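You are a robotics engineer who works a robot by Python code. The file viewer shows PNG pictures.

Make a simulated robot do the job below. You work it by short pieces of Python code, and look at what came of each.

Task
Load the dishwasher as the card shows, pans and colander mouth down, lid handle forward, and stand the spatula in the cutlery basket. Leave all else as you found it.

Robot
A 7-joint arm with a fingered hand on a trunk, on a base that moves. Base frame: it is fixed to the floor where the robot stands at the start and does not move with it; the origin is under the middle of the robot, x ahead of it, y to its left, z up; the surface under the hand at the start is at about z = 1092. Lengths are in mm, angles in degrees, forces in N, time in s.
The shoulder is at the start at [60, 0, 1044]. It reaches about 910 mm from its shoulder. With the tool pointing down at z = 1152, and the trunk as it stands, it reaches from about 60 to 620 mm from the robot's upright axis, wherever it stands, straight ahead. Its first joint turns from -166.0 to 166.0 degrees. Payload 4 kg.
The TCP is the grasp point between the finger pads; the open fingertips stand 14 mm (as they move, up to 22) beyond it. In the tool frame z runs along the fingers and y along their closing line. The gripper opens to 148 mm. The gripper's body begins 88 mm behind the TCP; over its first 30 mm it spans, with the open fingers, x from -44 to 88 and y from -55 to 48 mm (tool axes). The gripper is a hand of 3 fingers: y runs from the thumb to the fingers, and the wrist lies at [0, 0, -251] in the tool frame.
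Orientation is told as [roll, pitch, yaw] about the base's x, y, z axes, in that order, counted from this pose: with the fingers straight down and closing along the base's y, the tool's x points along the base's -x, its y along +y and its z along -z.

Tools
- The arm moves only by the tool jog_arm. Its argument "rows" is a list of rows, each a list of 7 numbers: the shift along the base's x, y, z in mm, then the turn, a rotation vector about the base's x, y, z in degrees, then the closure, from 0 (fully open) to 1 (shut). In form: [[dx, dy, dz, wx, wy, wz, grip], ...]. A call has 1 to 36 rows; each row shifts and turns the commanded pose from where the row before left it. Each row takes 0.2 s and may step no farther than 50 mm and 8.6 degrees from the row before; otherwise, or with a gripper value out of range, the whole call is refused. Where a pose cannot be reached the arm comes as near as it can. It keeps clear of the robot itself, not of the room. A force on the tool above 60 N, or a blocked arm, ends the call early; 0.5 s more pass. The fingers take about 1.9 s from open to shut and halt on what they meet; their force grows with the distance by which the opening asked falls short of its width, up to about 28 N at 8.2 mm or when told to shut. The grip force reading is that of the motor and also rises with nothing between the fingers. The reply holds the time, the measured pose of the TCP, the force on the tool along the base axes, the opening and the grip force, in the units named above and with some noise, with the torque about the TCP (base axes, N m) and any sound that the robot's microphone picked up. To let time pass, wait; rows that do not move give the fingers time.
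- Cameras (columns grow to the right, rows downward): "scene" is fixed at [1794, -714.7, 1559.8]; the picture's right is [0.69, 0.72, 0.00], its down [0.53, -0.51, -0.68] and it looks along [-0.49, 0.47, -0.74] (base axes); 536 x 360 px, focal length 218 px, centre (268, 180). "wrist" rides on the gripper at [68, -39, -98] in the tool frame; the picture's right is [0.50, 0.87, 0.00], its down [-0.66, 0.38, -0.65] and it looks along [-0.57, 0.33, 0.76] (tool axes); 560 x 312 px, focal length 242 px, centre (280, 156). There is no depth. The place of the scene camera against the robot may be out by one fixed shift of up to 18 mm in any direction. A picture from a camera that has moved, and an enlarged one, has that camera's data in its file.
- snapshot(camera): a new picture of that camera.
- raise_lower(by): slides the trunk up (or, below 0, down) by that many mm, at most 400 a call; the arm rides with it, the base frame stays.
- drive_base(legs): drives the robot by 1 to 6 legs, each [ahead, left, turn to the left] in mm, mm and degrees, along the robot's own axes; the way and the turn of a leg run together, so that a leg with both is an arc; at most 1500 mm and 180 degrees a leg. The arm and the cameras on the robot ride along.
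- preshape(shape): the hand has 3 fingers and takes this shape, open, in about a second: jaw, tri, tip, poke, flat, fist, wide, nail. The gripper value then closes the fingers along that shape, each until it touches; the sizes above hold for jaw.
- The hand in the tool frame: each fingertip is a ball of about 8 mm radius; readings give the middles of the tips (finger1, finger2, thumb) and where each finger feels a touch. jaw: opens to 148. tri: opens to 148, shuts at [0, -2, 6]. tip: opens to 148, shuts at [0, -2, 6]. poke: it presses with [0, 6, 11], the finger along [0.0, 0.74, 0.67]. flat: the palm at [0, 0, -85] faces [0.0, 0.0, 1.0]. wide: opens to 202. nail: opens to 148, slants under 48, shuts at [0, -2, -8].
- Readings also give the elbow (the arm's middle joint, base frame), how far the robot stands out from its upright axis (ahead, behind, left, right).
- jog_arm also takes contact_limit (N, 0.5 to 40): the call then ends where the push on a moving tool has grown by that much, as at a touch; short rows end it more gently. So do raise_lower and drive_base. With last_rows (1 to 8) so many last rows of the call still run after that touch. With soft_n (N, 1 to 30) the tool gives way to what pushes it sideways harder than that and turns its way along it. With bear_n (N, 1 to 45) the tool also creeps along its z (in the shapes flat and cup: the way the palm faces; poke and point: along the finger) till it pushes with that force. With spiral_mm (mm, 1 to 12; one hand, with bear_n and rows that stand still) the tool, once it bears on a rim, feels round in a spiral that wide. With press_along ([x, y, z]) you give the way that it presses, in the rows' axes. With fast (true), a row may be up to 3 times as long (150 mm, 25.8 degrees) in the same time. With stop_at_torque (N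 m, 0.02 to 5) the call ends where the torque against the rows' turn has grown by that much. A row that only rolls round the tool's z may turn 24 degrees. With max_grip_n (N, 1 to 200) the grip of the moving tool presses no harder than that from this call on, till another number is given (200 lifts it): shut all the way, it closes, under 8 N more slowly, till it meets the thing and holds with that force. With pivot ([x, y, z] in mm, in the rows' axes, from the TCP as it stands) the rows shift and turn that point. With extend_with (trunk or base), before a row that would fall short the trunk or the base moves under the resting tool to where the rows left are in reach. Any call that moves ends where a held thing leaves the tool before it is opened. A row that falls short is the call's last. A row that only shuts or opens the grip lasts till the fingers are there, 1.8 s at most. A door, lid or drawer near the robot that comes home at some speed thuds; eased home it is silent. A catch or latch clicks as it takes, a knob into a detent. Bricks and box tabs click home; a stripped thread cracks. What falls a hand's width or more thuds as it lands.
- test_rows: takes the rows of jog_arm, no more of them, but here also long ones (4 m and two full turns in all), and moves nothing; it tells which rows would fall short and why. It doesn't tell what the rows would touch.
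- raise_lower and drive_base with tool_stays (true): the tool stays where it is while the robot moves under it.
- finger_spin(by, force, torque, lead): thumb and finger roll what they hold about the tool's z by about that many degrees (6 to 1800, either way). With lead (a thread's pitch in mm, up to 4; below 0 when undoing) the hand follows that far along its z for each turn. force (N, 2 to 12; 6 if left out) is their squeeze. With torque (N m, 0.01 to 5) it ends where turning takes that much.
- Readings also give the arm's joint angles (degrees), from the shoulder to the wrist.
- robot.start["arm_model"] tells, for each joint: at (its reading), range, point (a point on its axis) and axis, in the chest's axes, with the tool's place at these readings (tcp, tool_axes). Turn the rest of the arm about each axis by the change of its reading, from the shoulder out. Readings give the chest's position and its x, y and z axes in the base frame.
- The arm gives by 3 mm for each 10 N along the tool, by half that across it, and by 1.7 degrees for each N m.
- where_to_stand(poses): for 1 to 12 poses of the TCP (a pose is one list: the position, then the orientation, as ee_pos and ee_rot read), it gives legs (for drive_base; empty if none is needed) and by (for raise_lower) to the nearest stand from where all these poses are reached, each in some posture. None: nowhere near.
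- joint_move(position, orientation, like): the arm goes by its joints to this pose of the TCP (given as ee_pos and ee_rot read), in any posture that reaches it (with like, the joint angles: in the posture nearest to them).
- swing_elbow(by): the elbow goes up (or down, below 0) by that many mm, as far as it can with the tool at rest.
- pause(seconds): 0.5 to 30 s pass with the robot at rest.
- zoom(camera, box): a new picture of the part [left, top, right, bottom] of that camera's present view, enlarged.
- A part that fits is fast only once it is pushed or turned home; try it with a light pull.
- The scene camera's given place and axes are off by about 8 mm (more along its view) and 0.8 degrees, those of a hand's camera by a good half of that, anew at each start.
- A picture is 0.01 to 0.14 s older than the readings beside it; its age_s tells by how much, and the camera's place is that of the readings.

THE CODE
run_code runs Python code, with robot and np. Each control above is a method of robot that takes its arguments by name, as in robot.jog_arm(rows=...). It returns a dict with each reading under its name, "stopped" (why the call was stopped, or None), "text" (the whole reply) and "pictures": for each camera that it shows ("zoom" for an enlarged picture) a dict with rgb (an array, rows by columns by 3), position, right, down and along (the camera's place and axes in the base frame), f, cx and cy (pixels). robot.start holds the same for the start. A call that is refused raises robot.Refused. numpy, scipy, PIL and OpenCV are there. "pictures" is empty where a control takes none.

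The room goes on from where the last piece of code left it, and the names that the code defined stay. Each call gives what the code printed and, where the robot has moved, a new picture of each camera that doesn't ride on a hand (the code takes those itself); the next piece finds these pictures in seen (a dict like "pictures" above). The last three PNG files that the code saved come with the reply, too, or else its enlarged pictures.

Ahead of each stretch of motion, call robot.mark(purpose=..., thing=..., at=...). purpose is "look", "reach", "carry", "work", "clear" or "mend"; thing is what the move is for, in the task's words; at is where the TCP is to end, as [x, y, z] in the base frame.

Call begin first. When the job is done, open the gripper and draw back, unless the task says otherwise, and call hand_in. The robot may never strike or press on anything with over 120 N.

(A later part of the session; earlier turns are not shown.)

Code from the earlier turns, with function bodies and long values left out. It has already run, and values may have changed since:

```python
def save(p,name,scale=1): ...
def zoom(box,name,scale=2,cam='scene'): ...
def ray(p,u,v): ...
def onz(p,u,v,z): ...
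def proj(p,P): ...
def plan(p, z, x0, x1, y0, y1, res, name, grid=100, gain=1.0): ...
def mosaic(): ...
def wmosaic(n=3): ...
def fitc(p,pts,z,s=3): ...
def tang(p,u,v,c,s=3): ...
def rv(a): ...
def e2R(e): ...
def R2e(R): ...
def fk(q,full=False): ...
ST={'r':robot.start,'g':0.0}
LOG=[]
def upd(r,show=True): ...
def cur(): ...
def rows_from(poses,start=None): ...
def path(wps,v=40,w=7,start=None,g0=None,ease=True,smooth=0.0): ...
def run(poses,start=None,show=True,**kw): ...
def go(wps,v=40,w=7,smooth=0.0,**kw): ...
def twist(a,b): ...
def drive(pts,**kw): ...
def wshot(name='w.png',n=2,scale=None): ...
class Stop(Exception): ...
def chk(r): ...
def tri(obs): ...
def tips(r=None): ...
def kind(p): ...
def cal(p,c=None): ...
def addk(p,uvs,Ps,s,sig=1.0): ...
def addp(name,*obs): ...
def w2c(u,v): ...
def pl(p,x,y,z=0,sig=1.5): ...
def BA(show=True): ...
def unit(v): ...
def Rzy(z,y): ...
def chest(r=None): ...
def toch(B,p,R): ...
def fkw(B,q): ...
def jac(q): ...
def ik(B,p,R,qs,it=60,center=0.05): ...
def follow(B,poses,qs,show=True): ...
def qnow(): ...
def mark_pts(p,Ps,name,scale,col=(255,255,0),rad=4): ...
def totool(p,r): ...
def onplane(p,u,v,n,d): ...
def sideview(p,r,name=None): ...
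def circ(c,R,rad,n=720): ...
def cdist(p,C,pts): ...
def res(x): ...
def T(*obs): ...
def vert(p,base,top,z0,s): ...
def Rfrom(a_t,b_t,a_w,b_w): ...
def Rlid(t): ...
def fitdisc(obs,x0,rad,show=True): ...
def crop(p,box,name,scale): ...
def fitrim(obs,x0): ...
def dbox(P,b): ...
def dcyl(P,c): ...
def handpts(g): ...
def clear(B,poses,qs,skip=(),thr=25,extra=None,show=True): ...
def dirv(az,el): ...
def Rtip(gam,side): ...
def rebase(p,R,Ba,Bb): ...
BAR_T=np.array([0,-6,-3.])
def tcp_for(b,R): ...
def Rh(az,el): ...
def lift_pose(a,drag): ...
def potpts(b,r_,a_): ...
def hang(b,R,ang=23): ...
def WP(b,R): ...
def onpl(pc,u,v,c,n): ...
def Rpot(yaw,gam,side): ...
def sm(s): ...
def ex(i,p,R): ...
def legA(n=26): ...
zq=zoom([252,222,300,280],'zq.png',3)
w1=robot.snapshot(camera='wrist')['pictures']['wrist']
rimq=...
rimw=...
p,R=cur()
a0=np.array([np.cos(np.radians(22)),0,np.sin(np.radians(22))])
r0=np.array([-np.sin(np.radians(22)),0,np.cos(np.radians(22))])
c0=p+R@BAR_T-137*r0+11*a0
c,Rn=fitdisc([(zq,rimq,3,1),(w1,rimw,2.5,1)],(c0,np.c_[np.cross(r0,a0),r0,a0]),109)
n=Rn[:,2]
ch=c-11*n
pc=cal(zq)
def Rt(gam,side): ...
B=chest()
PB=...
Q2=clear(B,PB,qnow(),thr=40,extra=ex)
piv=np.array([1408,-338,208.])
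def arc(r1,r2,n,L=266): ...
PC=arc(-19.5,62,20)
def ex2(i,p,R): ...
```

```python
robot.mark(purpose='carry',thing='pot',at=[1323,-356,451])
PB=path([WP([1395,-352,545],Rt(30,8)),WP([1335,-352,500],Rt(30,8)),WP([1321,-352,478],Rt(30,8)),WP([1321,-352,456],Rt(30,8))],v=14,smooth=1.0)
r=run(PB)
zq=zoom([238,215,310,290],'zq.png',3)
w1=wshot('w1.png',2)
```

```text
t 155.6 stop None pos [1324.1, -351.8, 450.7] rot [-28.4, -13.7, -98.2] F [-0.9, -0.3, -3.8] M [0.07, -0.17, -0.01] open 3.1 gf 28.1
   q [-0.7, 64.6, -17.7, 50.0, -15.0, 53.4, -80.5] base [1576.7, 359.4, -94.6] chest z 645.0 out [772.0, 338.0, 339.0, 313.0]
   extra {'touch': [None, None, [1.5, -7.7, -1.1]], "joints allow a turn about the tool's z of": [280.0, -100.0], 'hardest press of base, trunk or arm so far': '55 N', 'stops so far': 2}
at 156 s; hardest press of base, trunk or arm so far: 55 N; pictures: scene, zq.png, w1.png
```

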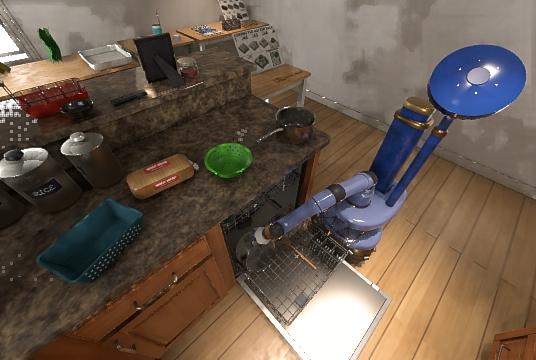

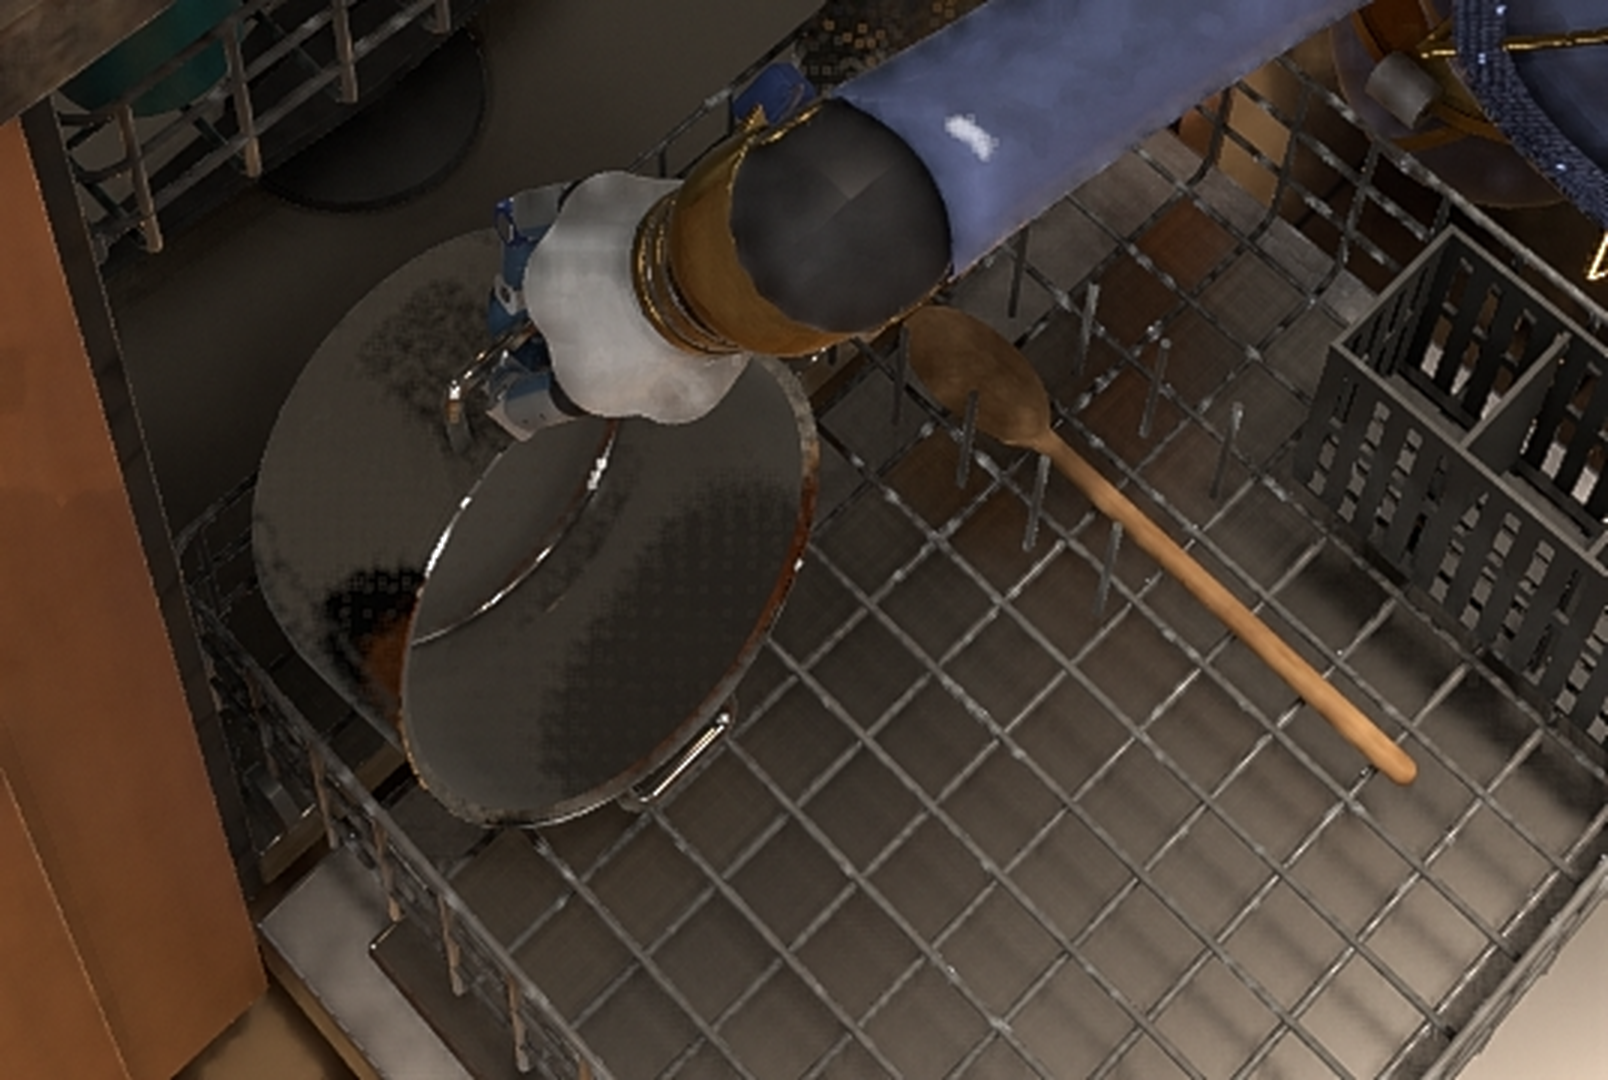

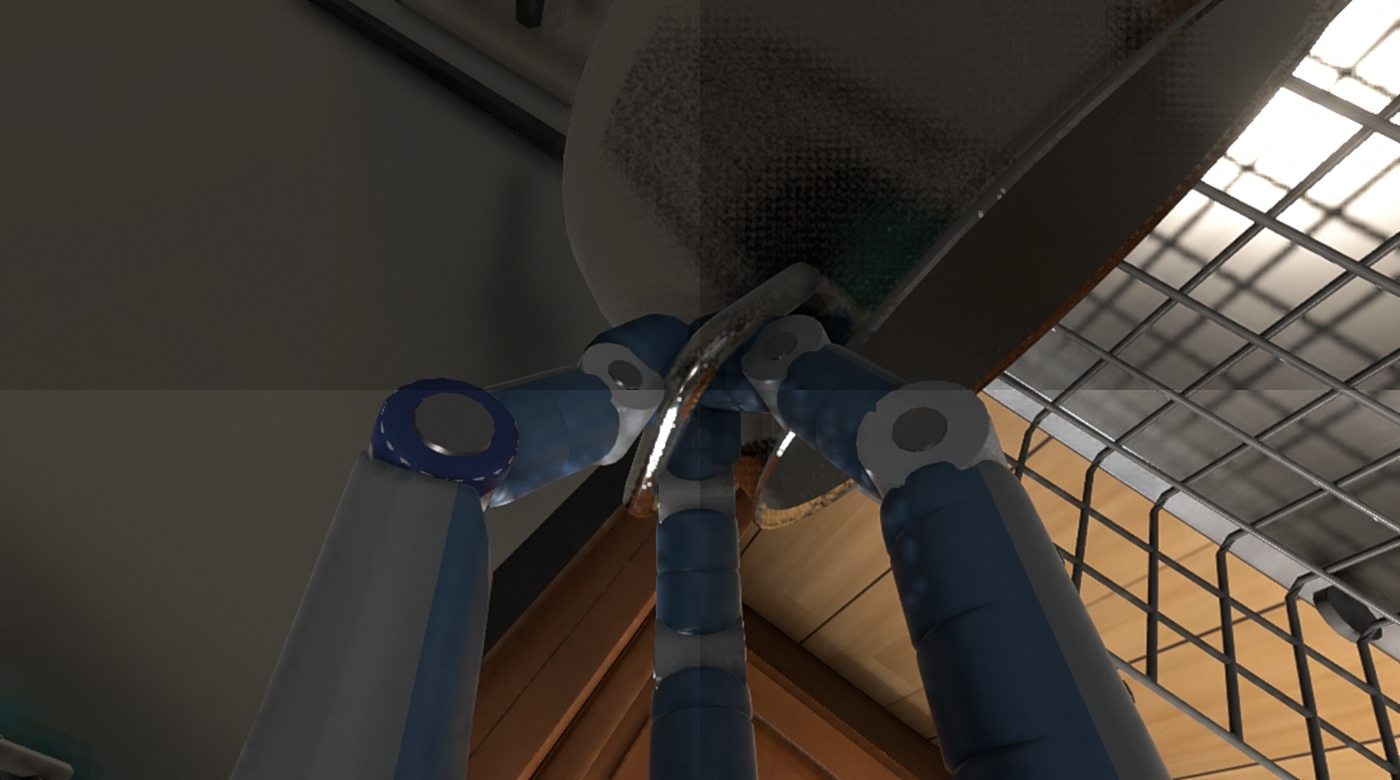

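```python
rimq=[(505,450),(440,545),(408,640),(398,720),(415,785),(470,822),(545,825),(620,795),(740,685),(800,580),(820,470),(805,395),(770,355)]
rimw=[(870,325),(950,235),(1040,150),(1130,68),(1200,8),(1345,10),(1280,90),(1150,230),(1000,375),(850,495),(790,525),(757,520),(762,470)]
def potfit(obs,rho,b=None):
    p,R=cur(); b=p+R@BAR_T if b is None else b
    r_=np.array([np.sin(np.radians(rho)),0,np.cos(np.radians(rho))]); a_=np.array([r_[2],0,-r_[0]])
    c,Rn=fitdisc(obs,(b-137*r_+11*a_,np.c_[np.cross(r_,a_),r_,a_]),109); n=Rn[:,2]
    print('yaw',np.degrees(np.arctan2(n[1],n[0])).round(1),'rho',-np.degrees(np.arcsin(n[2])).round(1))
    return c,n
c,n=potfit([(zq,rimq,3,1),(w1,rimw,1400/w1['rgb'].shape[1],2)],-20)
ch=c-11*n; pc=cal(zq); p,R=cur()
for uv in [(640,803),(730,712),(453,400),(525,328)]:
    X=onpl(pc,uv[0]/3,uv[1]/3,ch,n); print(uv,X.round(1),np.linalg.norm(X-ch).round(1),(R.T@(X-p)).round(1))
print([onz(pc,u/3,v/3,208).round(0) for u,v in [(640,803),(730,712)]])
```

```text
centre [1380.2 -357.7  335.6] n [ 0.937 -0.002  0.349] rms 1.05
yaw -0.1 rho -20.4
(640, 803) [1415.6 -380.7  209. ] 133.0 [ 42.2 196.7 164.8]
(730, 712) [1414.7 -326.8  211.6] 131.9 [ 93.2 182.  155.5]
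(453, 400) [1324.1 -390.   454.5] 134.9 [-37.6   7.3   2.1]
(525, 328) [1322.4 -351.9  459.2] 136.1 [-2.3 -5.3 -6.4]
[array([1415., -380.,  208.]), array([1414., -326.,  208.])]
at 156 s; hardest press of base, trunk or arm so far: 55 N; pictures: none, as the robot has not moved
```

```python
piv=np.array([1415,-353,208.])
def arc(r1,r2,n):
    out=[]
    for i in range(1,n+1):
        s=sm(i/n)*0.5+0.5*i/n; rho=r1+(r2-r1)*s; k=np.clip((rho+20)/82,0,1)
        L=np.interp(rho,[-20.5,-16,15,40],[264,259,260,265])
        b=piv+L*np.array([np.sin(np.radians(rho)),0,np.cos(np.radians(rho))]); b[1]=-350+10*k
        out.append(WP(b,Rt(30+18*k**2,8+5*k)))
    return out
PC=arc(-20.5,60,20)
print(np.round(rows_from(PC)[:3],1))
Q3=clear(chest(),PC,qnow(),thr=30,extra=ex2)
robot.mark(purpose='carry',thing='pot',at=[float(x) for x in PC[-1][0]])
r=run(PC)
zq=zoom([238,205,350,310],'zq.png',3)
w1=wshot('w1.png',2)
```

```text
[[12.9  0.2  0.4 -0.2 -0.4 -0.1  1. ]
 [13.1  0.3  1.4 -0.2  0.   0.1  1. ]
 [14.6  0.4  3.7 -0.2  0.1  0.1  1. ]]
worst 0.1 end [-34.  88. -20.  33. -29.  71. -43.] min [-34.  59. -20.  33. -29.  53. -79.] max [ -2.  88. -16.  62. -16.  71. -43.] elbow [1725.   -3.  625.]
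  n 20 close: {'rackB': (20, 'held', 0), 'rackL': (22, 'held', 0), 'rackfloor': (-15, 'held', 3), 'door': (29, 'held', 3), 'rackF': (14, 'f12', 19)}
t 159.6 stop stopped in row 16: the force on the tool passed its limit at 63 N (the readings are from after the stop); the commanded pose is now the measured one pos [1581.5, -350.7, 438.4] rot [-36.5, -17.7, -93.7] F [-0.4, 0.3, 6.8] M [0.13, -0.21, -0.01] open 3.4 gf 27.9
   q [-30.8, 66.7, -24.7, 54.5, -20.1, 60.5, -54.4] base [1576.5, 359.4, -94.7] chest z 642.2 out [741.0, 338.0, 339.0, 314.0]
   extra {'touch': [[25.8, 4.7, -10.4], None, [2.5, -18.8, -17.3]], "joints allow a turn about the tool's z of": [250.0, -130.0], 'hardest press of base, trunk or arm so far': '55 N', 'stops so far': '3, the hardest at 63 N', 'stopped in row 16': 'the force on the tool passed its limit at 63 N (the readings are from after the stop); the commanded pose is now the measured one'}
at 160 s; hardest force stop 63 N; hardest press of base, trunk or arm so far: 55 N; pictures: scene, zq.png, w1.png
```

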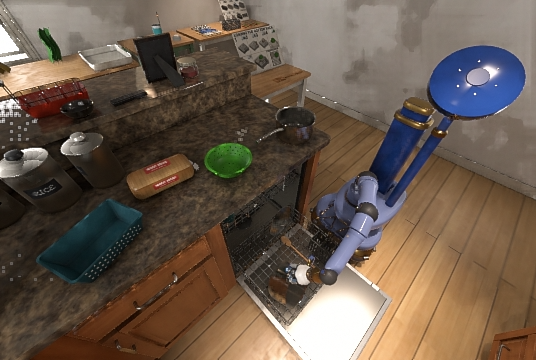

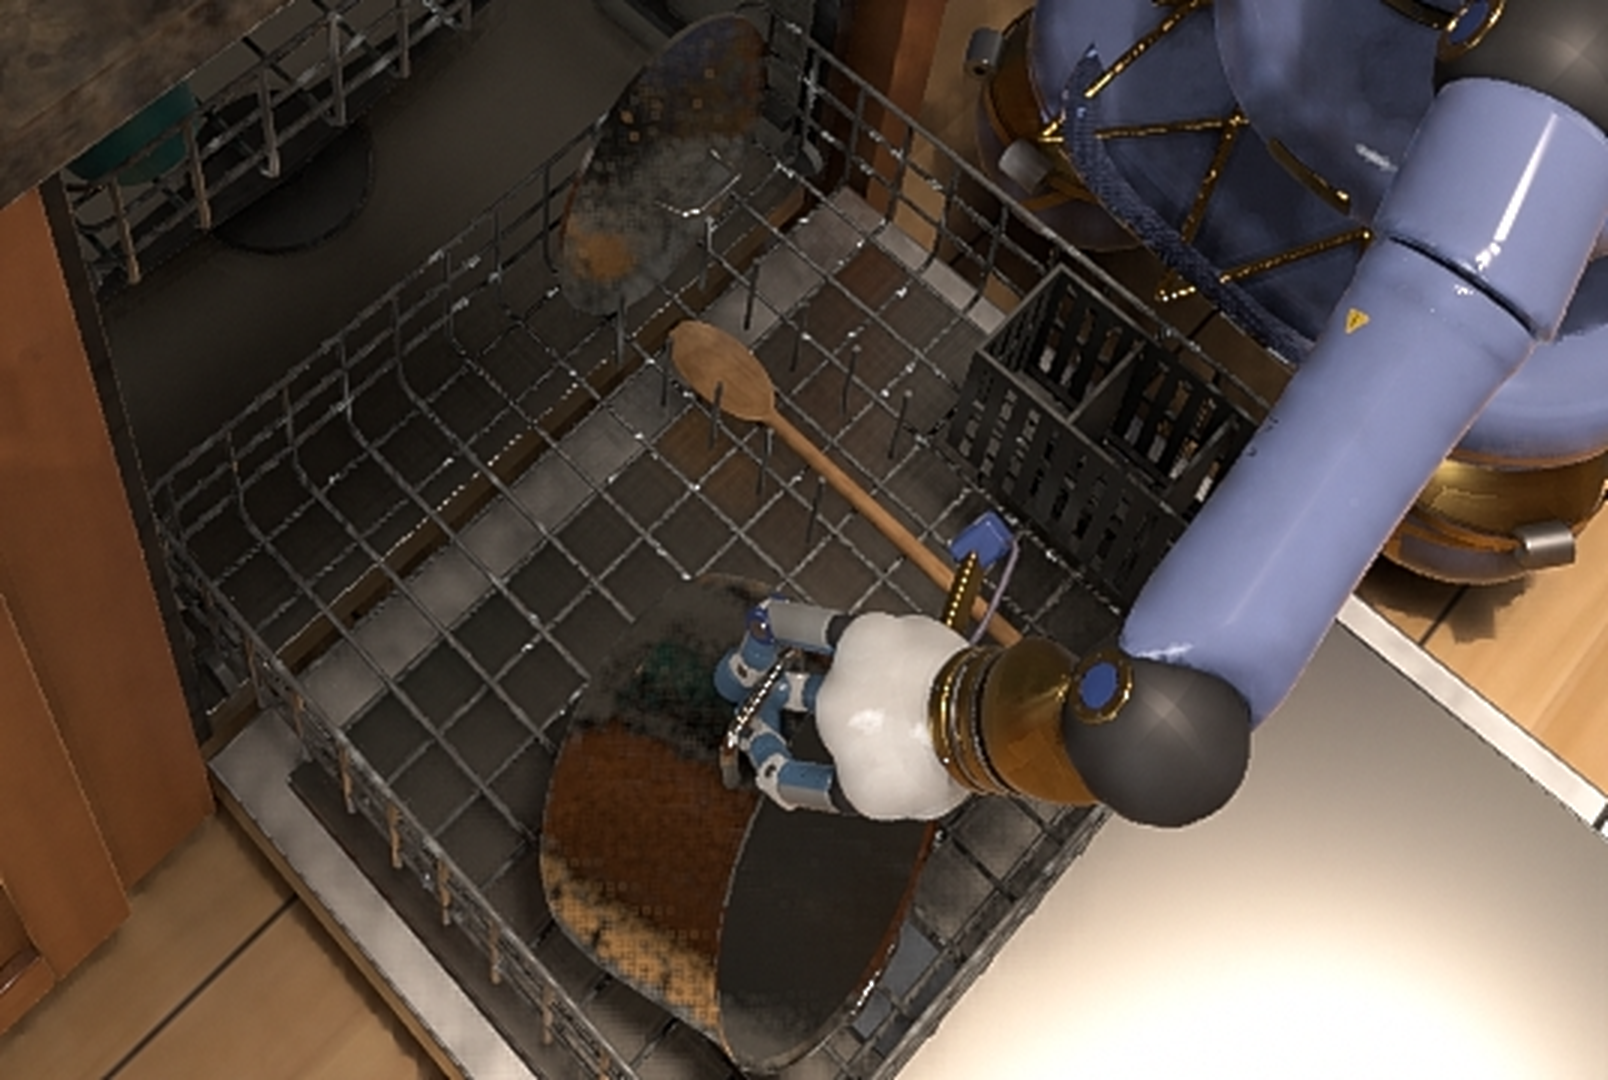

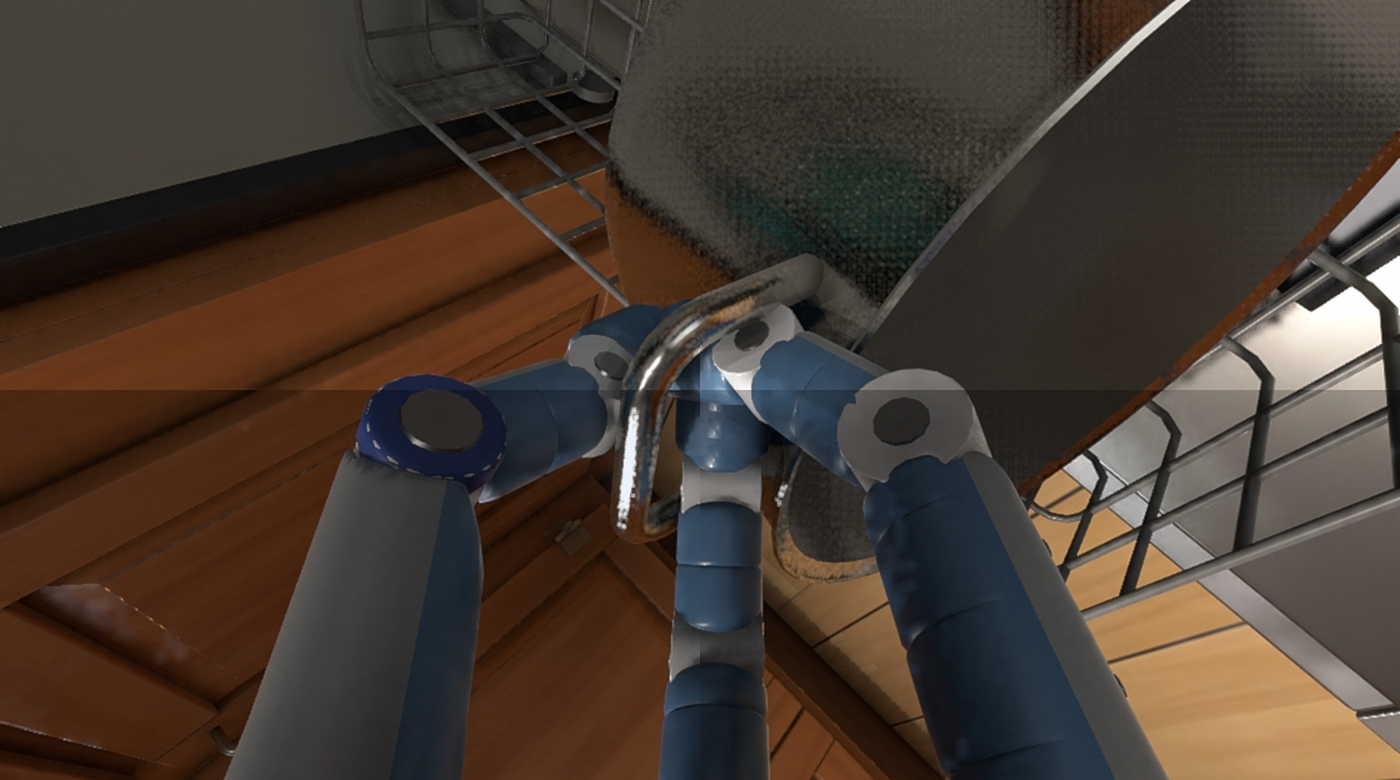

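```python
zs=zoom([270,250,320,320],'zs.png',3)
rimq=[(752,810),(728,900),(716,980),(722,1040),(750,1072),(800,1060),(860,1000),(900,920),(932,830)]
rimw=[(872,320),(930,240),(1000,165),(1090,80),(1175,5),(1395,145),(1300,255),(1170,380),(1035,490),(870,570),(810,580),(775,555),(778,490)]
c,n=potfit([(zq,rimq,3,1),(w1,rimw,1400/w1['rgb'].shape[1],2)],-20)
for r_ in LOG[-12:]: print(r_['time_s'],r_['ee_pos'],r_['ee_rot'],r_['wrist_force'],r_.get('mean force'),r_['moment'])
print(ST['r']['text'])
```

```text
centre [1642.1 -340.8  335.5] n [0.917 0.171 0.361] rms 1.21
yaw 10.6 rho -21.1
104.0 [892.7, 68.3, 1039.9] [80.0, 0.1, -170.1] [0.7, -0.1, 0.2] None [0.0, -0.03, 0.03]
105.2 [899.9, 31.6, 1032.4] [79.9, 0.1, -170.1] [-0.7, 0.1, 0.1] None [0.0, -0.04, -0.01]
107.4 [899.5, 31.7, 1032.2] [80.0, 0.0, -170.1] [-0.2, -0.5, -1.7] [0.02, -0.68, -0.16] [-0.02, -0.04, -0.01]
109.6 [919.0, -13.0, 1109.0] [64.7, -0.1, -173.3] [0.2, -0.8, -4.5] [0.27, -1.12, -4.62] [0.0, -0.04, 0.0]
113.5 [978.0, -21.3, 1213.5] [50.6, 0.1, -176.7] [0.0, 0.7, -9.6] [-0.22, 0.15, -9.22] [-0.11, -0.02, 0.02]
118.4 [1329.5, -171.1, 1320.6] [61.5, 0.0, 165.2] [1.4, 0.5, -8.2] None [-0.07, 0.01, -0.02]
121.8 [1597.6, -266.1, 1317.5] [62.1, 0.0, -179.5] [-2.1, 0.4, -8.8] None [-0.12, 0.02, 0.03]
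125.9 [1600.5, -265.2, 1317.4] [62.1, 0.0, -179.4] [1.0, -0.5, -10.0] [0.25, 0.0, -9.1] [-0.15, -0.02, 0.0]
143.4 [1600.4, -266.5, 918.5] [62.1, 0.0, -179.4] [0.0, -0.4, -9.8] None [-0.17, -0.04, 0.01]
152.1 [1443.5, -344.9, 606.2] [-30.0, -6.9, -86.1] [-0.4, 0.4, -3.9] None [0.03, -0.16, 0.0]
155.6 [1324.1, -351.8, 450.7] [-28.4, -13.7, -98.2] [-0.9, -0.3, -3.8] None [0.07, -0.17, -0.01]
159.6 [1581.5, -350.7, 438.4] [-36.5, -17.7, -93.7] [-0.4, 0.3, 6.8] None [0.13, -0.21, -0.01]
time_s: 159.6
ee_pos: [1581.5, -350.7, 438.4]
ee_rot: [-36.5, -17.7, -93.7]
wrist_force: [-0.4, 0.3, 6.8]
moment: [0.13, -0.21, -0.01]
opening: 3.4
grip_force: 27.9
shape: jaw
fingertips: [[6.0, -7.7, 1.3], [5.2, 2.3, 1.2], [-0.2, -12.2, 5.3]]
touch: [[25.8, 4.7, -10.4], -, [2.5, -18.8, -17.3]]
joint angles: [-30.8, 66.7, -24.7, 54.5, -20.1, 60.5, -54.4]
elbow: [1698.2, 1.7, 746.1]
joints allow a turn about the tool's z of: [250.0, -130.0]
trunk travel left (down, up): [-78.0, 512.0]
robot x, y, heading: [1576.5, 359.4, -94.7]
stands out: [741.0, 338.0, 339.0, 314.0]
chest position: [1576.9, 360.7, 642.2]
chest axes: [[-0.0823, -0.9966, 0.0004], [0.9966, -0.0823, -0.0001], [0.0001, 0.0004, 1.0]]
hardest press of base, trunk or arm so far: 55 N
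stops so far: 3, the hardest at 63 N
stopped in row 16: the force on the tool passed its limit at 63 N (the readings are from after the stop); the commanded pose is now the measured one
at 160 s; hardest press of base, trunk or arm so far: 55 N; pictures: zs.png
```

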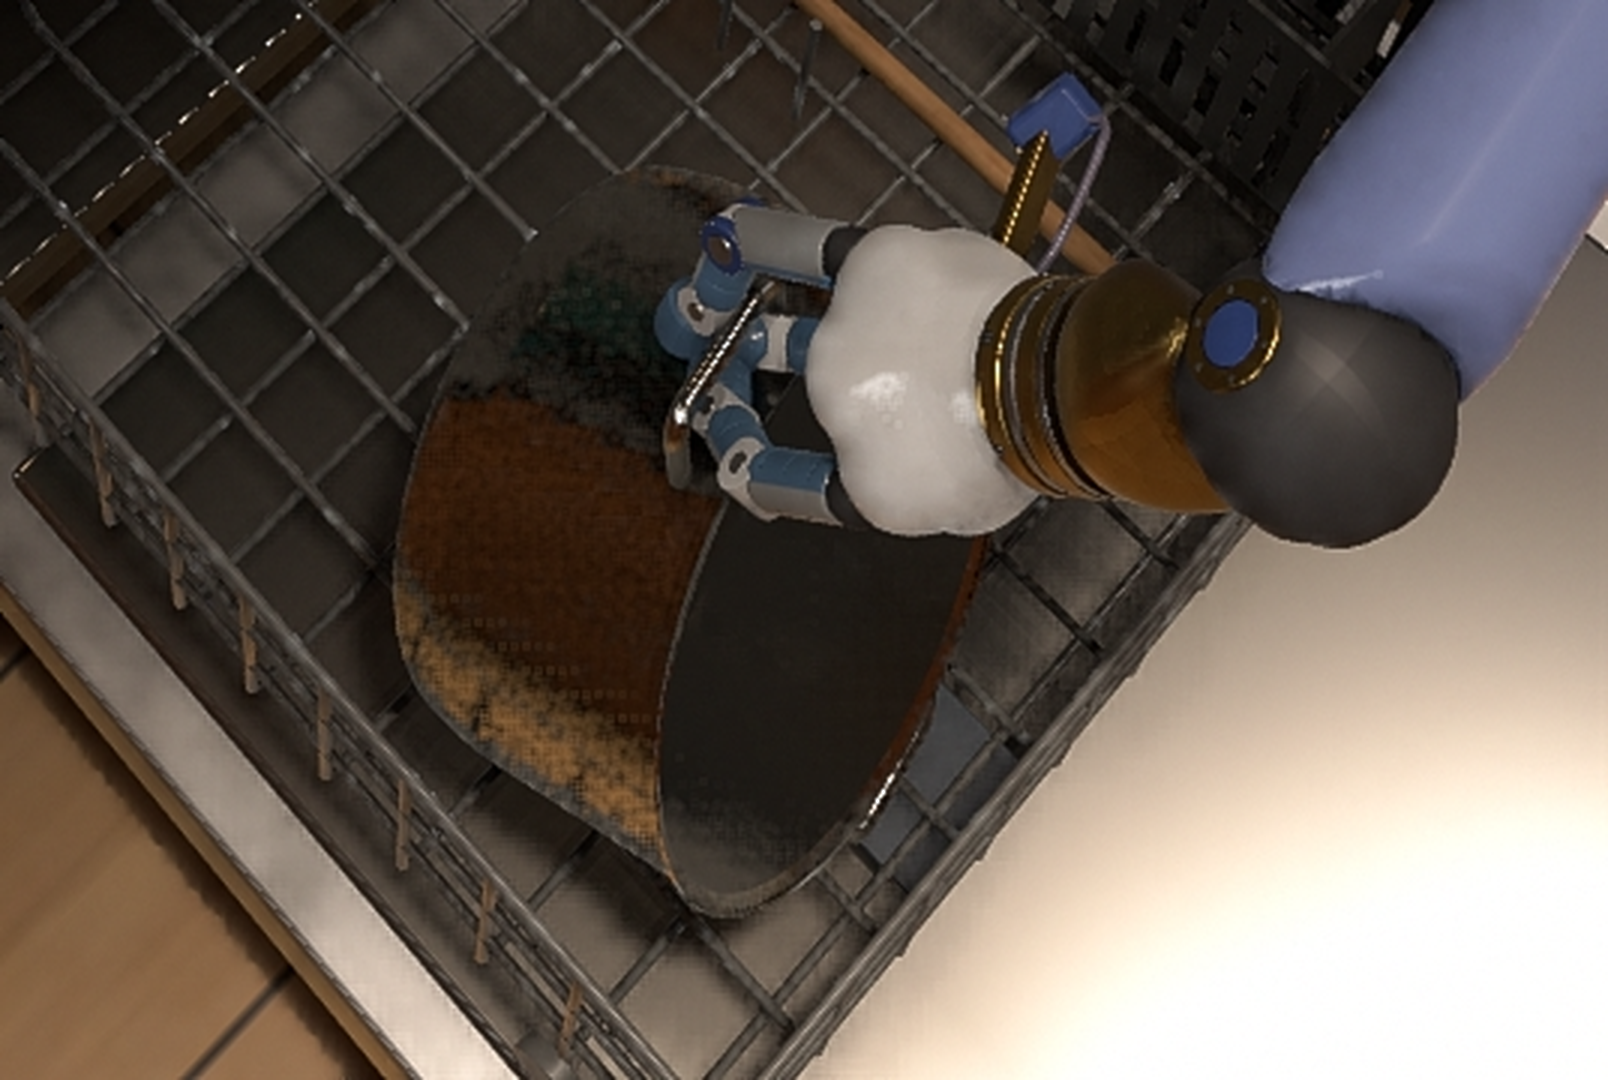

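```python
def sim2d(mu,rows,wn=10.,T=None,fr=1.0,Mr=2.0,z0=-10,verbose=False,rho0=-20.7,xp0=1415.):
    # rows: list of (dx,dz) per 0.2 s ; returns history
    m=0.94; I=m*0.083**2; g=9.81; dt=2e-4
    loc={'bar':np.array([0.133,0.051]),'piv':np.array([-0.133,0.051]),'cor':np.array([-0.093,-0.051])} # (r_,a_) from COM
    rad={'piv':0.004,'cor':0.011}
    rho=np.radians(rho0)
    def W(l,rho): return l[0]*np.array([np.sin(rho),np.cos(rho)])+l[1]*np.array([np.cos(rho),-np.sin(rho)])
    c=np.array([xp0/1e3,0.208])-W(loc['piv'],rho); v=np.zeros(2); om=0
    b0_=c+W(loc['bar'],rho); h=b0_+np.array([0,z0/1e3]); hv=np.zeros(2)
    tt=np.arange(len(rows)+1)*0.2; cx=h[0]+np.r_[0,np.cumsum([r[0] for r in rows])]/1e3; cz=h[1]+np.r_[0,np.cumsum([r[1] for r in rows])]/1e3
    xr=0;vr=0; H=[]; Fmax=0
    T=T or tt[-1]+1.0
    for k in range(int(T/dt)):
        t=k*dt; aim=np.array([np.interp(t,tt,cx),np.interp(t,tt,cz)])
        hv+=dt*(wn*wn*(aim-h)-2*wn*hv); h+=dt*hv
        F=np.array([0,-m*g]); M=0; fx_r=0
        for nme in ('piv','cor'):
            a=W(loc[nme],rho)-np.array([0,rad[nme]]); P=c+a; V=v+om*np.array([a[1],-a[0]])
            pen=0.204-P[1]
            if pen>0:
                N=max(0,3e4*pen-60*V[1]); f=-mu*N*np.tanh((V[0]-vr)/0.003)
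                F+=[f,N]; M+=a[1]*f-a[0]*N; fx_r-=f
        a=W(loc['bar'],rho); P=c+a; V=v+om*np.array([a[1],-a[0]])-hv; d=P-h; f=np.zeros(2)
        if d[0]<0: f[0]=max(0,-5e3*d[0]-30*V[0])
        if d[0]>0.007: f[0]=min(0,-5e3*(d[0]-0.007)-30*V[0])
        if d[1]<0: f[1]=max(0,-3.3e3*d[1]-30*V[1])
        if d[1]>0.014: f[1]=min(0,-3.3e3*(d[1]-0.014)-30*V[1])
        f[1]+=-0.6*abs(f[0])*np.tanh(V[1]/0.01)
        F+=f; M+=a[1]*f[0]-a[0]*f[1]; Fmax=max(Fmax,np.linalg.norm(f))
        v+=dt*F/m; om+=dt*M/I; c+=dt*v; rho+=dt*om
        vr+=dt*(fx_r-fr*np.tanh(vr/0.002)-(2e4*xr+100*vr if xr>0 else 0))/Mr; xr+=dt*vr
        if k%250==0: H.append([t,h[0]*1e3,h[1]*1e3,np.degrees(rho),(c+W(loc['piv'],rho))[0]*1e3,xr*1e3,d[1]*1e3,Fmax])
    return np.array(H)
import time; t0=time.time()
for name,rows in (('250',[(50,6),(50,4),(50,0),(40,-3)]),('475',[(95,10),(95,-3)]),('750',[(145,10),(45,-3)])):
    for mu in (0.2,0.3,0.36):
        H=sim2d(mu,rows); print(name,mu,'end rho %.0f piv %.0f rack %.0f depth %.0f Fmax %.0f'%tuple(H[-1,3:]),'max rho %.0f'%H[:,3].max())
print(time.time()-t0)
```

```text
250 0.2 end rho -18 piv 1592 rack 0 depth 7 Fmax 29 max rho -17
250 0.3 end rho 18 piv 1427 rack 0 depth 6 Fmax 29 max rho 18
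250 0.36 end rho 20 piv 1418 rack 0 depth 3 Fmax 29 max rho 20
475 0.2 end rho -18 piv 1592 rack 0 depth 7 Fmax 29 max rho -15
475 0.3 end rho 22 piv 1420 rack -0 depth 1 Fmax 29 max rho 22
475 0.36 end rho 22 piv 1418 rack -0 depth 0 Fmax 29 max rho 22
750 0.2 end rho -18 piv 1592 rack 0 depth 7 Fmax 29 max rho -13
750 0.3 end rho 22 piv 1418 rack -0 depth 0 Fmax 29 max rho 22
750 0.36 end rho 22 piv 1417 rack -0 depth -0 Fmax 29 max rho 22
10.841059923171997
at 160 s; hardest press of base, trunk or arm so far: 55 N; pictures: none, as the robot has not moved
```

```python
rr=[(r_[0],r_[2]) for r_ in rows_from(PC,(np.array([1324.1,-351.8,450.7]),Rt(30,8)))][:15]
for mu in (0.25,0.3,0.35,0.4,0.5,0.7):
    H=sim2d(mu,rr,z0=0,T=3.2); print('old',mu,'end rho %.0f piv %.0f rack %.0f depth %.0f Fmax %.0f'%tuple(H[-1,3:]),'max rho %.0f'%H[:,3].max())
for name,rows in (('475',[(95,8),(95,-1)]),('750',[(145,8),(45,-1)])):
    for mu in (0.22,0.25,0.28):
      for wn in (10,16):
        H=sim2d(mu,rows,wn=wn); print(name,mu,wn,'end rho %.0f piv %.0f rack %.0f depth %.0f Fmax %.0f'%tuple(H[-1,3:]),'max rho %.0f'%H[:,3].max())
```

```text
old 0.25 end rho -15 piv 1652 rack 2 depth 54 Fmax 165 max rho -15
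old 0.3 end rho -10 piv 1631 rack 2 depth 59 Fmax 171 max rho -10
old 0.35 end rho 38 piv 1433 rack -13 depth 11 Fmax 22 max rho 38
old 0.4 end rho 42 piv 1420 rack -7 depth -0 Fmax 22 max rho 42
old 0.5 end rho 42 piv 1419 rack -6 depth -1 Fmax 22 max rho 42
old 0.7 end rho 42 piv 1419 rack -5 depth -1 Fmax 22 max rho 42
475 0.22 10 end rho -18 piv 1592 rack 0 depth 7 Fmax 29 max rho -14
475 0.22 16 end rho -18 piv 1601 rack -1 depth 7 Fmax 29 max rho -12
475 0.25 10 end rho 15 piv 1442 rack 0 depth 11 Fmax 29 max rho 15
475 0.25 16 end rho 18 piv 1428 rack 0 depth 7 Fmax 29 max rho 20
475 0.28 10 end rho 19 piv 1423 rack 0 depth 5 Fmax 29 max rho 19
475 0.28 16 end rho 22 piv 1419 rack -0 depth 1 Fmax 29 max rho 22
750 0.22 10 end rho -18 piv 1595 rack -0 depth 7 Fmax 29 max rho -9
750 0.22 16 end rho 17 piv 1432 rack 0 depth 8 Fmax 29 max rho 18
750 0.25 10 end rho 19 piv 1425 rack 0 depth 5 Fmax 29 max rho 19
750 0.25 16 end rho 22 piv 1420 rack -0 depth 1 Fmax 29 max rho 22
750 0.28 10 end rho 20 piv 1420 rack 0 depth 4 Fmax 29 max rho 20
750 0.28 16 end rho 22 piv 1418 rack -0 depth 0 Fmax 29 max rho 22
at 160 s; hardest press of base, trunk or arm so far: 55 N; pictures: none, as the robot has not moved
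```

```python
def simB(cases,T,dt=2.5e-4,xp0=1677.,z0=-12,fr=1.0,Mr=2.0,damp=0.0015):
    # cases: list of (mu,wn,rows)
    n=len(cases); mu=np.array([c[0] for c in cases]); wn=np.array([c[1] for c in cases],float)[:,None]
    m=0.94; I=m*0.083**2; g=9.81
    def W(l,s,co): return np.stack([l[0]*s+l[1]*co,l[0]*co-l[1]*s],1)
    LB=(0.133,0.051); LP=(-0.133,0.051); LC=(-0.0935,-0.051)
    rho=np.full(n,np.radians(-20.7)); s,co=np.sin(rho),np.cos(rho)
    c=np.array([xp0/1e3,0.208])-W(LP,s,co); v=np.zeros((n,2)); om=np.zeros(n)
    h=c+W(LB,s,co)+np.array([0,z0/1e3]); hv=np.zeros((n,2))
    K=int(T/dt); ts=np.arange(0,K,20)*dt; AIM=np.zeros((len(ts),n,2))
    for i,cs in enumerate(cases):
        R_=np.array(cs[2],float); tt=np.arange(len(R_)+1)*0.2
        for j in range(2): AIM[:,i,j]=np.interp(ts,tt,h[i,j]+np.r_[0,np.cumsum(R_[:,j])]/1e3)
    xr=np.zeros(n); vr=np.zeros(n); Fm=np.zeros(n); clr=np.full(n,1.); H=[]
    for k in range(K):
        hv+=dt*(wn*wn*(AIM[k//20]-h)-2*wn*hv); h+=dt*hv
        s,co=np.sin(rho),np.cos(rho); Fx=np.zeros(n); Fz=np.full(n,-m*g); M=-damp*om; fr_=np.zeros(n)
        for l,rd in ((LP,0.004),(LC,0.011)):
            a=W(l,s,co); a[:,1]-=rd; pen=0.204-c[:,1]-a[:,1]
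            N=np.where(pen>0,np.maximum(0,3e4*pen-60*(v[:,1]-om*a[:,0])),0); f=-mu*N*np.tanh((v[:,0]+om*a[:,1]-vr)/0.004)
            Fx+=f; Fz+=N; M+=a[:,1]*f-a[:,0]*N; fr_-=f
        a=W(LB,s,co); d=c+a-h; Vx=v[:,0]+om*a[:,1]-hv[:,0]; Vz=v[:,1]-om*a[:,0]-hv[:,1]
        fx=np.where(d[:,0]<0,np.maximum(0,-5e3*d[:,0]-30*Vx),np.where(d[:,0]>0.005,np.minimum(0,-5e3*(d[:,0]-0.005)-30*Vx),0))
        fz=np.where(d[:,1]<0,np.maximum(0,-3.3e3*d[:,1]-30*Vz),np.where(d[:,1]>0.014,np.minimum(0,-3.3e3*(d[:,1]-0.014)-30*Vz),0))
        fx2=fx-0.6*abs(fz)*np.tanh(Vx/0.02); fz=fz-0.6*abs(fx)*np.tanh(Vz/0.02); fx=fx2
        Fx+=fx; Fz+=fz; M+=a[:,1]*fx-a[:,0]*fz
        if k>800: Fm=np.maximum(Fm,np.hypot(fx,fz))
        v[:,0]+=dt*Fx/m; v[:,1]+=dt*Fz/m; om+=dt*M/I; c+=dt*v; rho+=dt*om
        vr+=dt*(fr_-fr*np.tanh(vr/0.002)-np.where(xr>0,2e4*xr+100*vr,0))/Mr; xr+=dt*vr
        if k%40==0:
            A=c+W((-0.097,-0.062),s,co); Bq=c+W((0.097,-0.062),s,co)
            u=np.clip((0.318-A[:,1])/np.maximum(Bq[:,1]-A[:,1],1e-6),0,1); xx=np.minimum(A[:,0],A[:,0]+u*(Bq[:,0]-A[:,0]))
            clr=np.minimum(clr,np.where(A[:,1]<0.318,xx-1.240-xr,1))
            H.append(np.c_[h*1e3,np.degrees(rho),(c+W(LP,s,co))[:,0]*1e3,xr*1e3,d[:,1]*1e3])
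    H=np.array(H); return H,Fm,clr*1e3
def report(named,mus=(0.12,0.17,0.22,0.27,0.32),wns=(9,15),T=3.2,**kw):
    cases=[(mu,wn,rows) for nm,rows in named for wn in wns for mu in mus]
    H,Fm,clr=simB(cases,T,**kw); i=0
    for nm,rows in named:
        for wn in wns:
            print(nm,wn,' | '.join('%3.0f %4.0f r%3.0f F%2.0f c%3.0f'%(H[-1,i+j,2],H[-1,i+j,3],H[-1,i+j,4],Fm[i+j],clr[i+j]) for j in range(len(mus)))); i+=len(mus)
    return H
named=[]
for nb,xr_ in ((6,1325),(7,1325),(7,1310),(2,1325),(3,1325)):
    back=[(-(1584-xr_)/nb,0)]*nb
    for fw,nm in (([(50,0),(50,0),(50,0),(20,-5)],'250'),([(85,0),(85,-5)],'425'),([(145,0),(25,-5)],'725')):
        named.append(('nb%d x%d %s'%(nb,xr_,nm),[(0,18)]+back+fw))
t0=time.time(); H=report(named); print(time.time()-t0)
```

```text
nb6 x1325 250 9 -18 1574 r  0 F10 c 71 | -18 1574 r  0 F10 c 72 | -18 1574 r  0 F10 c 74 | -18 1574 r  0 F10 c 76 |  -7 1526 r  0 F10 c 77
nb6 x1325 250 15 -18 1574 r  0 F10 c 59 | -18 1574 r  0 F10 c 59 | -18 1574 r  0 F10 c 61 | -18 1574 r  0 F10 c 63 |  -2 1504 r  0 F10 c 64
nb6 x1325 425 9 -18 1574 r  0 F10 c 75 | -18 1574 r  0 F11 c 77 | -18 1574 r  0 F11 c 78 | -18 1574 r  0 F11 c 79 |  -7 1528 r  0 F11 c 81
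nb6 x1325 425 15 -18 1579 r -1 F10 c 63 | -18 1577 r -0 F10 c 62 | -18 1579 r -0 F10 c 64 | -18 1578 r -0 F11 c 66 |  -2 1504 r  0 F12 c 67
nb6 x1325 725 9 -18 1574 r  0 F10 c 78 | -18 1574 r  0 F10 c 81 | -18 1574 r  0 F10 c 82 | -18 1574 r  0 F10 c 83 |  -8 1531 r  0 F11 c 84
nb6 x1325 725 15 -22 1599 r -1 F14 c 66 | -18 1579 r -1 F13 c 65 | -18 1578 r -0 F12 c 66 | -18 1577 r -0 F11 c 68 |  -2 1502 r  0 F11 c 69
nb7 x1325 250 9 -18 1574 r  0 F 9 c 67 | -18 1574 r  0 F10 c 70 | -18 1574 r  0 F10 c 72 | -17 1573 r  0 F10 c 73 |  -6 1520 r  0 F10 c 74
nb7 x1325 250 15 -18 1574 r  0 F 9 c 55 | -18 1574 r  0 F10 c 59 | -18 1574 r  0 F10 c 61 | -18 1574 r  0 F10 c 62 |  -2 1502 r  0 F10 c 63
nb7 x1325 425 9 -18 1574 r  0 F10 c 71 | -18 1574 r  0 F11 c 73 | -18 1574 r  0 F11 c 75 | -18 1574 r  0 F10 c 77 |  -6 1521 r  0 F10 c 78
nb7 x1325 425 15 -18 1576 r -0 F 9 c 58 | -18 1577 r -0 F11 c 62 | -18 1578 r -0 F11 c 63 | -18 1578 r -0 F11 c 64 |  -2 1501 r  0 F11 c 65
nb7 x1325 725 9 -18 1574 r  0 F 9 c 75 | -18 1574 r  0 F10 c 76 | -18 1574 r  0 F10 c 78 | -18 1574 r  0 F10 c 80 |  -7 1525 r  0 F10 c 80
nb7 x1325 725 15 -24 1609 r -1 F15 c 61 | -18 1578 r -0 F12 c 64 | -18 1577 r -0 F12 c 66 | -18 1578 r -0 F11 c 66 |  -1 1500 r  0 F11 c 67
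nb7 x1310 250 9 -18 1559 r  0 F10 c 52 | -18 1559 r  0 F10 c 56 | -18 1559 r  0 F10 c 58 | -17 1558 r  0 F10 c 59 |  -6 1507 r  0 F10 c 61
nb7 x1310 250 15 -18 1559 r  0 F10 c 40 | -18 1559 r  0 F10 c 45 | -18 1559 r  0 F10 c 46 | -18 1559 r  0 F10 c 47 |  -2 1487 r  0 F10 c 48
nb7 x1310 425 9 -18 1559 r  0 F10 c 56 | -18 1559 r  0 F11 c 59 | -18 1559 r  0 F11 c 61 | -18 1559 r  0 F10 c 63 |  -6 1509 r  0 F10 c 64
nb7 x1310 425 15 -18 1560 r -0 F10 c 43 | -18 1562 r -0 F11 c 47 | -18 1563 r -0 F11 c 49 | -18 1563 r -0 F11 c 50 |  -2 1487 r  0 F11 c 51
nb7 x1310 725 9 -18 1559 r  0 F10 c 60 | -18 1559 r  0 F10 c 62 | -18 1559 r  0 F10 c 65 | -18 1559 r  0 F10 c 66 |  -7 1512 r  0 F11 c 67
nb7 x1310 725 15 -25 1595 r -0 F15 c 46 | -18 1563 r -0 F12 c 50 | -18 1562 r -0 F12 c 51 | -18 1562 r -0 F11 c 52 |  -2 1486 r  0 F11 c 53
nb2 x1325 250 9 -18 1574 r  0 F18 c 59 | -18 1574 r  0 F16 c 63 | -18 1574 r  0 F13 c 67 | -18 1574 r  0 F13 c 76 |  -5 1516 r  0 F13 c 84
nb2 x1325 250 15 -18 1574 r  0 F24 c 36 | -18 1574 r  0 F22 c 39 | -18 1574 r  0 F20 c 43 |   9 1452 r  0 F17 c 46 |   9 1453 r  0 F14 c 50
nb2 x1325 425 9 -18 1574 r  0 F20 c 72 | -18 1574 r  0 F18 c 76 | -18 1574 r  0 F15 c 80 |  -1 1497 r  0 F13 c 87 |  -4 1511 r  0 F13 c 94
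nb2 x1325 425 15 -36 1652 r  0 F27 c 47 | -21 1593 r -2 F25 c 50 |   8 1455 r  0 F23 c 52 |   8 1454 r  0 F21 c 56 |   8 1457 r  0 F18 c 59
nb2 x1325 725 9 -18 1580 r -5 F23 c 90 | -18 1574 r  0 F21 c 93 | -18 1574 r  0 F19 c 97 |  -5 1518 r  0 F14 c103 |  -6 1519 r  0 F13 c108
nb2 x1325 725 15 -31 1629 r  0 F31 c 60 | -19 1586 r -2 F30 c 62 |   6 1465 r  0 F29 c 65 |   6 1465 r  0 F27 c 67 |   6 1467 r  0 F25 c 71
nb3 x1325 250 9 -18 1574 r  0 F12 c 54 | -18 1574 r  0 F12 c 76 | -18 1574 r  0 F12 c 86 | -18 1574 r  0 F12 c 93 | -18 1574 r  0 F12 c 98
nb3 x1325 250 15 -18 1574 r  0 F11 c 39 | -18 1574 r  0 F11 c 61 | -18 1574 r  0 F11 c 71 | -18 1574 r  0 F11 c 77 | -12 1547 r  0 F11 c 80
nb3 x1325 425 9 -18 1574 r  0 F12 c 63 | -18 1574 r  0 F12 c 80 | -18 1574 r  0 F12 c 90 | -18 1574 r  0 F12 c 96 | -18 1574 r  0 F12 c101
nb3 x1325 425 15 -18 1574 r  0 F14 c 46 | -18 1576 r -2 F11 c 64 | -18 1579 r -2 F11 c 73 | -18 1578 r -0 F11 c 80 |  -8 1530 r  0 F11 c 84
nb3 x1325 725 9 -18 1574 r  0 F16 c 73 | -18 1574 r  0 F12 c 84 | -18 1574 r  0 F12 c 95 | -18 1574 r  0 F12 c100 | -18 1574 r  0 F12 c104
nb3 x1325 725 15 -30 1628 r  0 F19 c 53 | -20 1590 r -2 F14 c 68 | -18 1579 r -2 F13 c 76 | -18 1577 r -0 F12 c 82 |  -8 1529 r  0 F12 c 86
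5.423613786697388
at 160 s; hardest press of base, trunk or arm so far: 55 N; pictures: none, as the robot has not moved
```

```python
B=chest(); p,R=cur(); bb=p+R@BAR_T
PD=[]
n_=18
up=path([(p+np.array([0,0,24]),R,1.0)],v=12,ease=False)
for i in range(1,n_+1):
    s=sm(i/n_)
    b=(bb+[0,0,24])*(1-s)+np.array([1415,-342,488])*s
    PD.append(WP(b,Rt(37+(95-37)*s,11+(14-11)*s)))
print(R2e(Rt(37,11)),R2e(R))
def ex3(i,p,R):
    gam=np.degrees(np.arctan2(-R[0,2],-R[2,2])); rho=np.radians(max(-21,gam-88)); r_=np.array([np.sin(rho),0,np.cos(rho)]); a_=np.array([r_[2],0,-r_[0]]); return potpts(p+R@BAR_T,r_,a_)
Q=clear(B,up+PD,qnow(),thr=40,extra=ex3); print(Q[::3].round(0))
print(robot.test_rows(rows=rows_from(up+PD))['text'])
```

```text
[-34.90851066 -17.06476748 -94.90784188] [-36.5 -17.7 -93.7]
worst 0.0 end [-33.  88. -46.  56. -53.  67. -37.] min [-35.  65. -46.  53. -53.  62. -56.] max [-29.  88. -23.  57. -20.  67. -37.] elbow [1709.   -8.  626.]
  n 20 close: {'rackF': (34, 'held', 1), 'rackL': (25, 'held', 0), 'rackfloor': (-9, 'held', 0), 'door': (35, 'held', 0), 'lid': (29, 'held', 19), 'rackB': (35, 'held', 19)}
[[-30.  66. -24.  54. -20.  62. -55.]
 [-30.  65. -24.  53. -21.  64. -56.]
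 [-32.  67. -28.  54. -27.  64. -53.]
 [-34.  72. -34.  56. -34.  64. -49.]
 [-35.  78. -40.  57. -41.  64. -44.]
 [-35.  85. -45.  57. -48.  65. -40.]
 [-33.  88. -46.  56. -52.  67. -38.]]
every row is in reach
fingertips at the last pose, as now bent (base frame): [[1409.0, -336.0, 485.0], [1410.0, -339.0, 475.0], [1407.0, -342.0, 491.0]]
at 160 s; hardest press of base, trunk or arm so far: 55 N; pictures: scene
```

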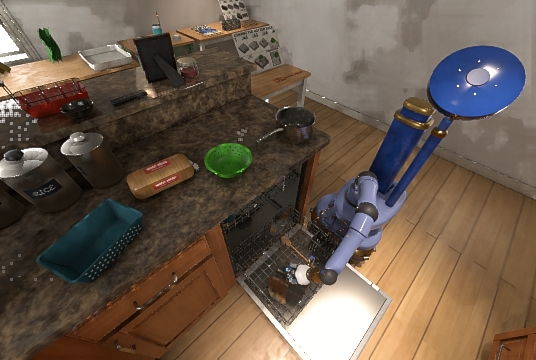

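```python
robot.mark(purpose='mend',thing='pot',at=[float(x) for x in PD[-1][0]])
r=run(up+PD)
zq=zoom([238,215,330,300],'zq.png',3)
w1=wshot('w1.png',2)
```

```text
t 164.0 stop None pos [1411.7, -343.2, 476.6] rot [-94.3, -12.9, -75.2] F [0.3, 0.4, -2.2] M [-0.06, -0.57, 0.02] open 0.0 gf 28.3
   q [-34.9, 90.3, -50.6, 56.4, -47.0, 65.0, -38.4] base [1576.3, 359.4, -94.7] chest z 641.9 out [743.0, 338.0, 339.0, 314.0]
   extra {'touch': [[11.6, -0.1, -1.3], [-15.7, 14.0, -12.3], [2.8, -4.1, -0.8]], "joints allow a turn about the tool's z of": [240.0, -140.0], 'hardest press of base, trunk or arm so far': '55 N', 'stops so far': '3, the hardest at 63 N'}
at 164 s; hardest press of base, trunk or arm so far: 55 N; pictures: scene, zq.png, w1.png
```

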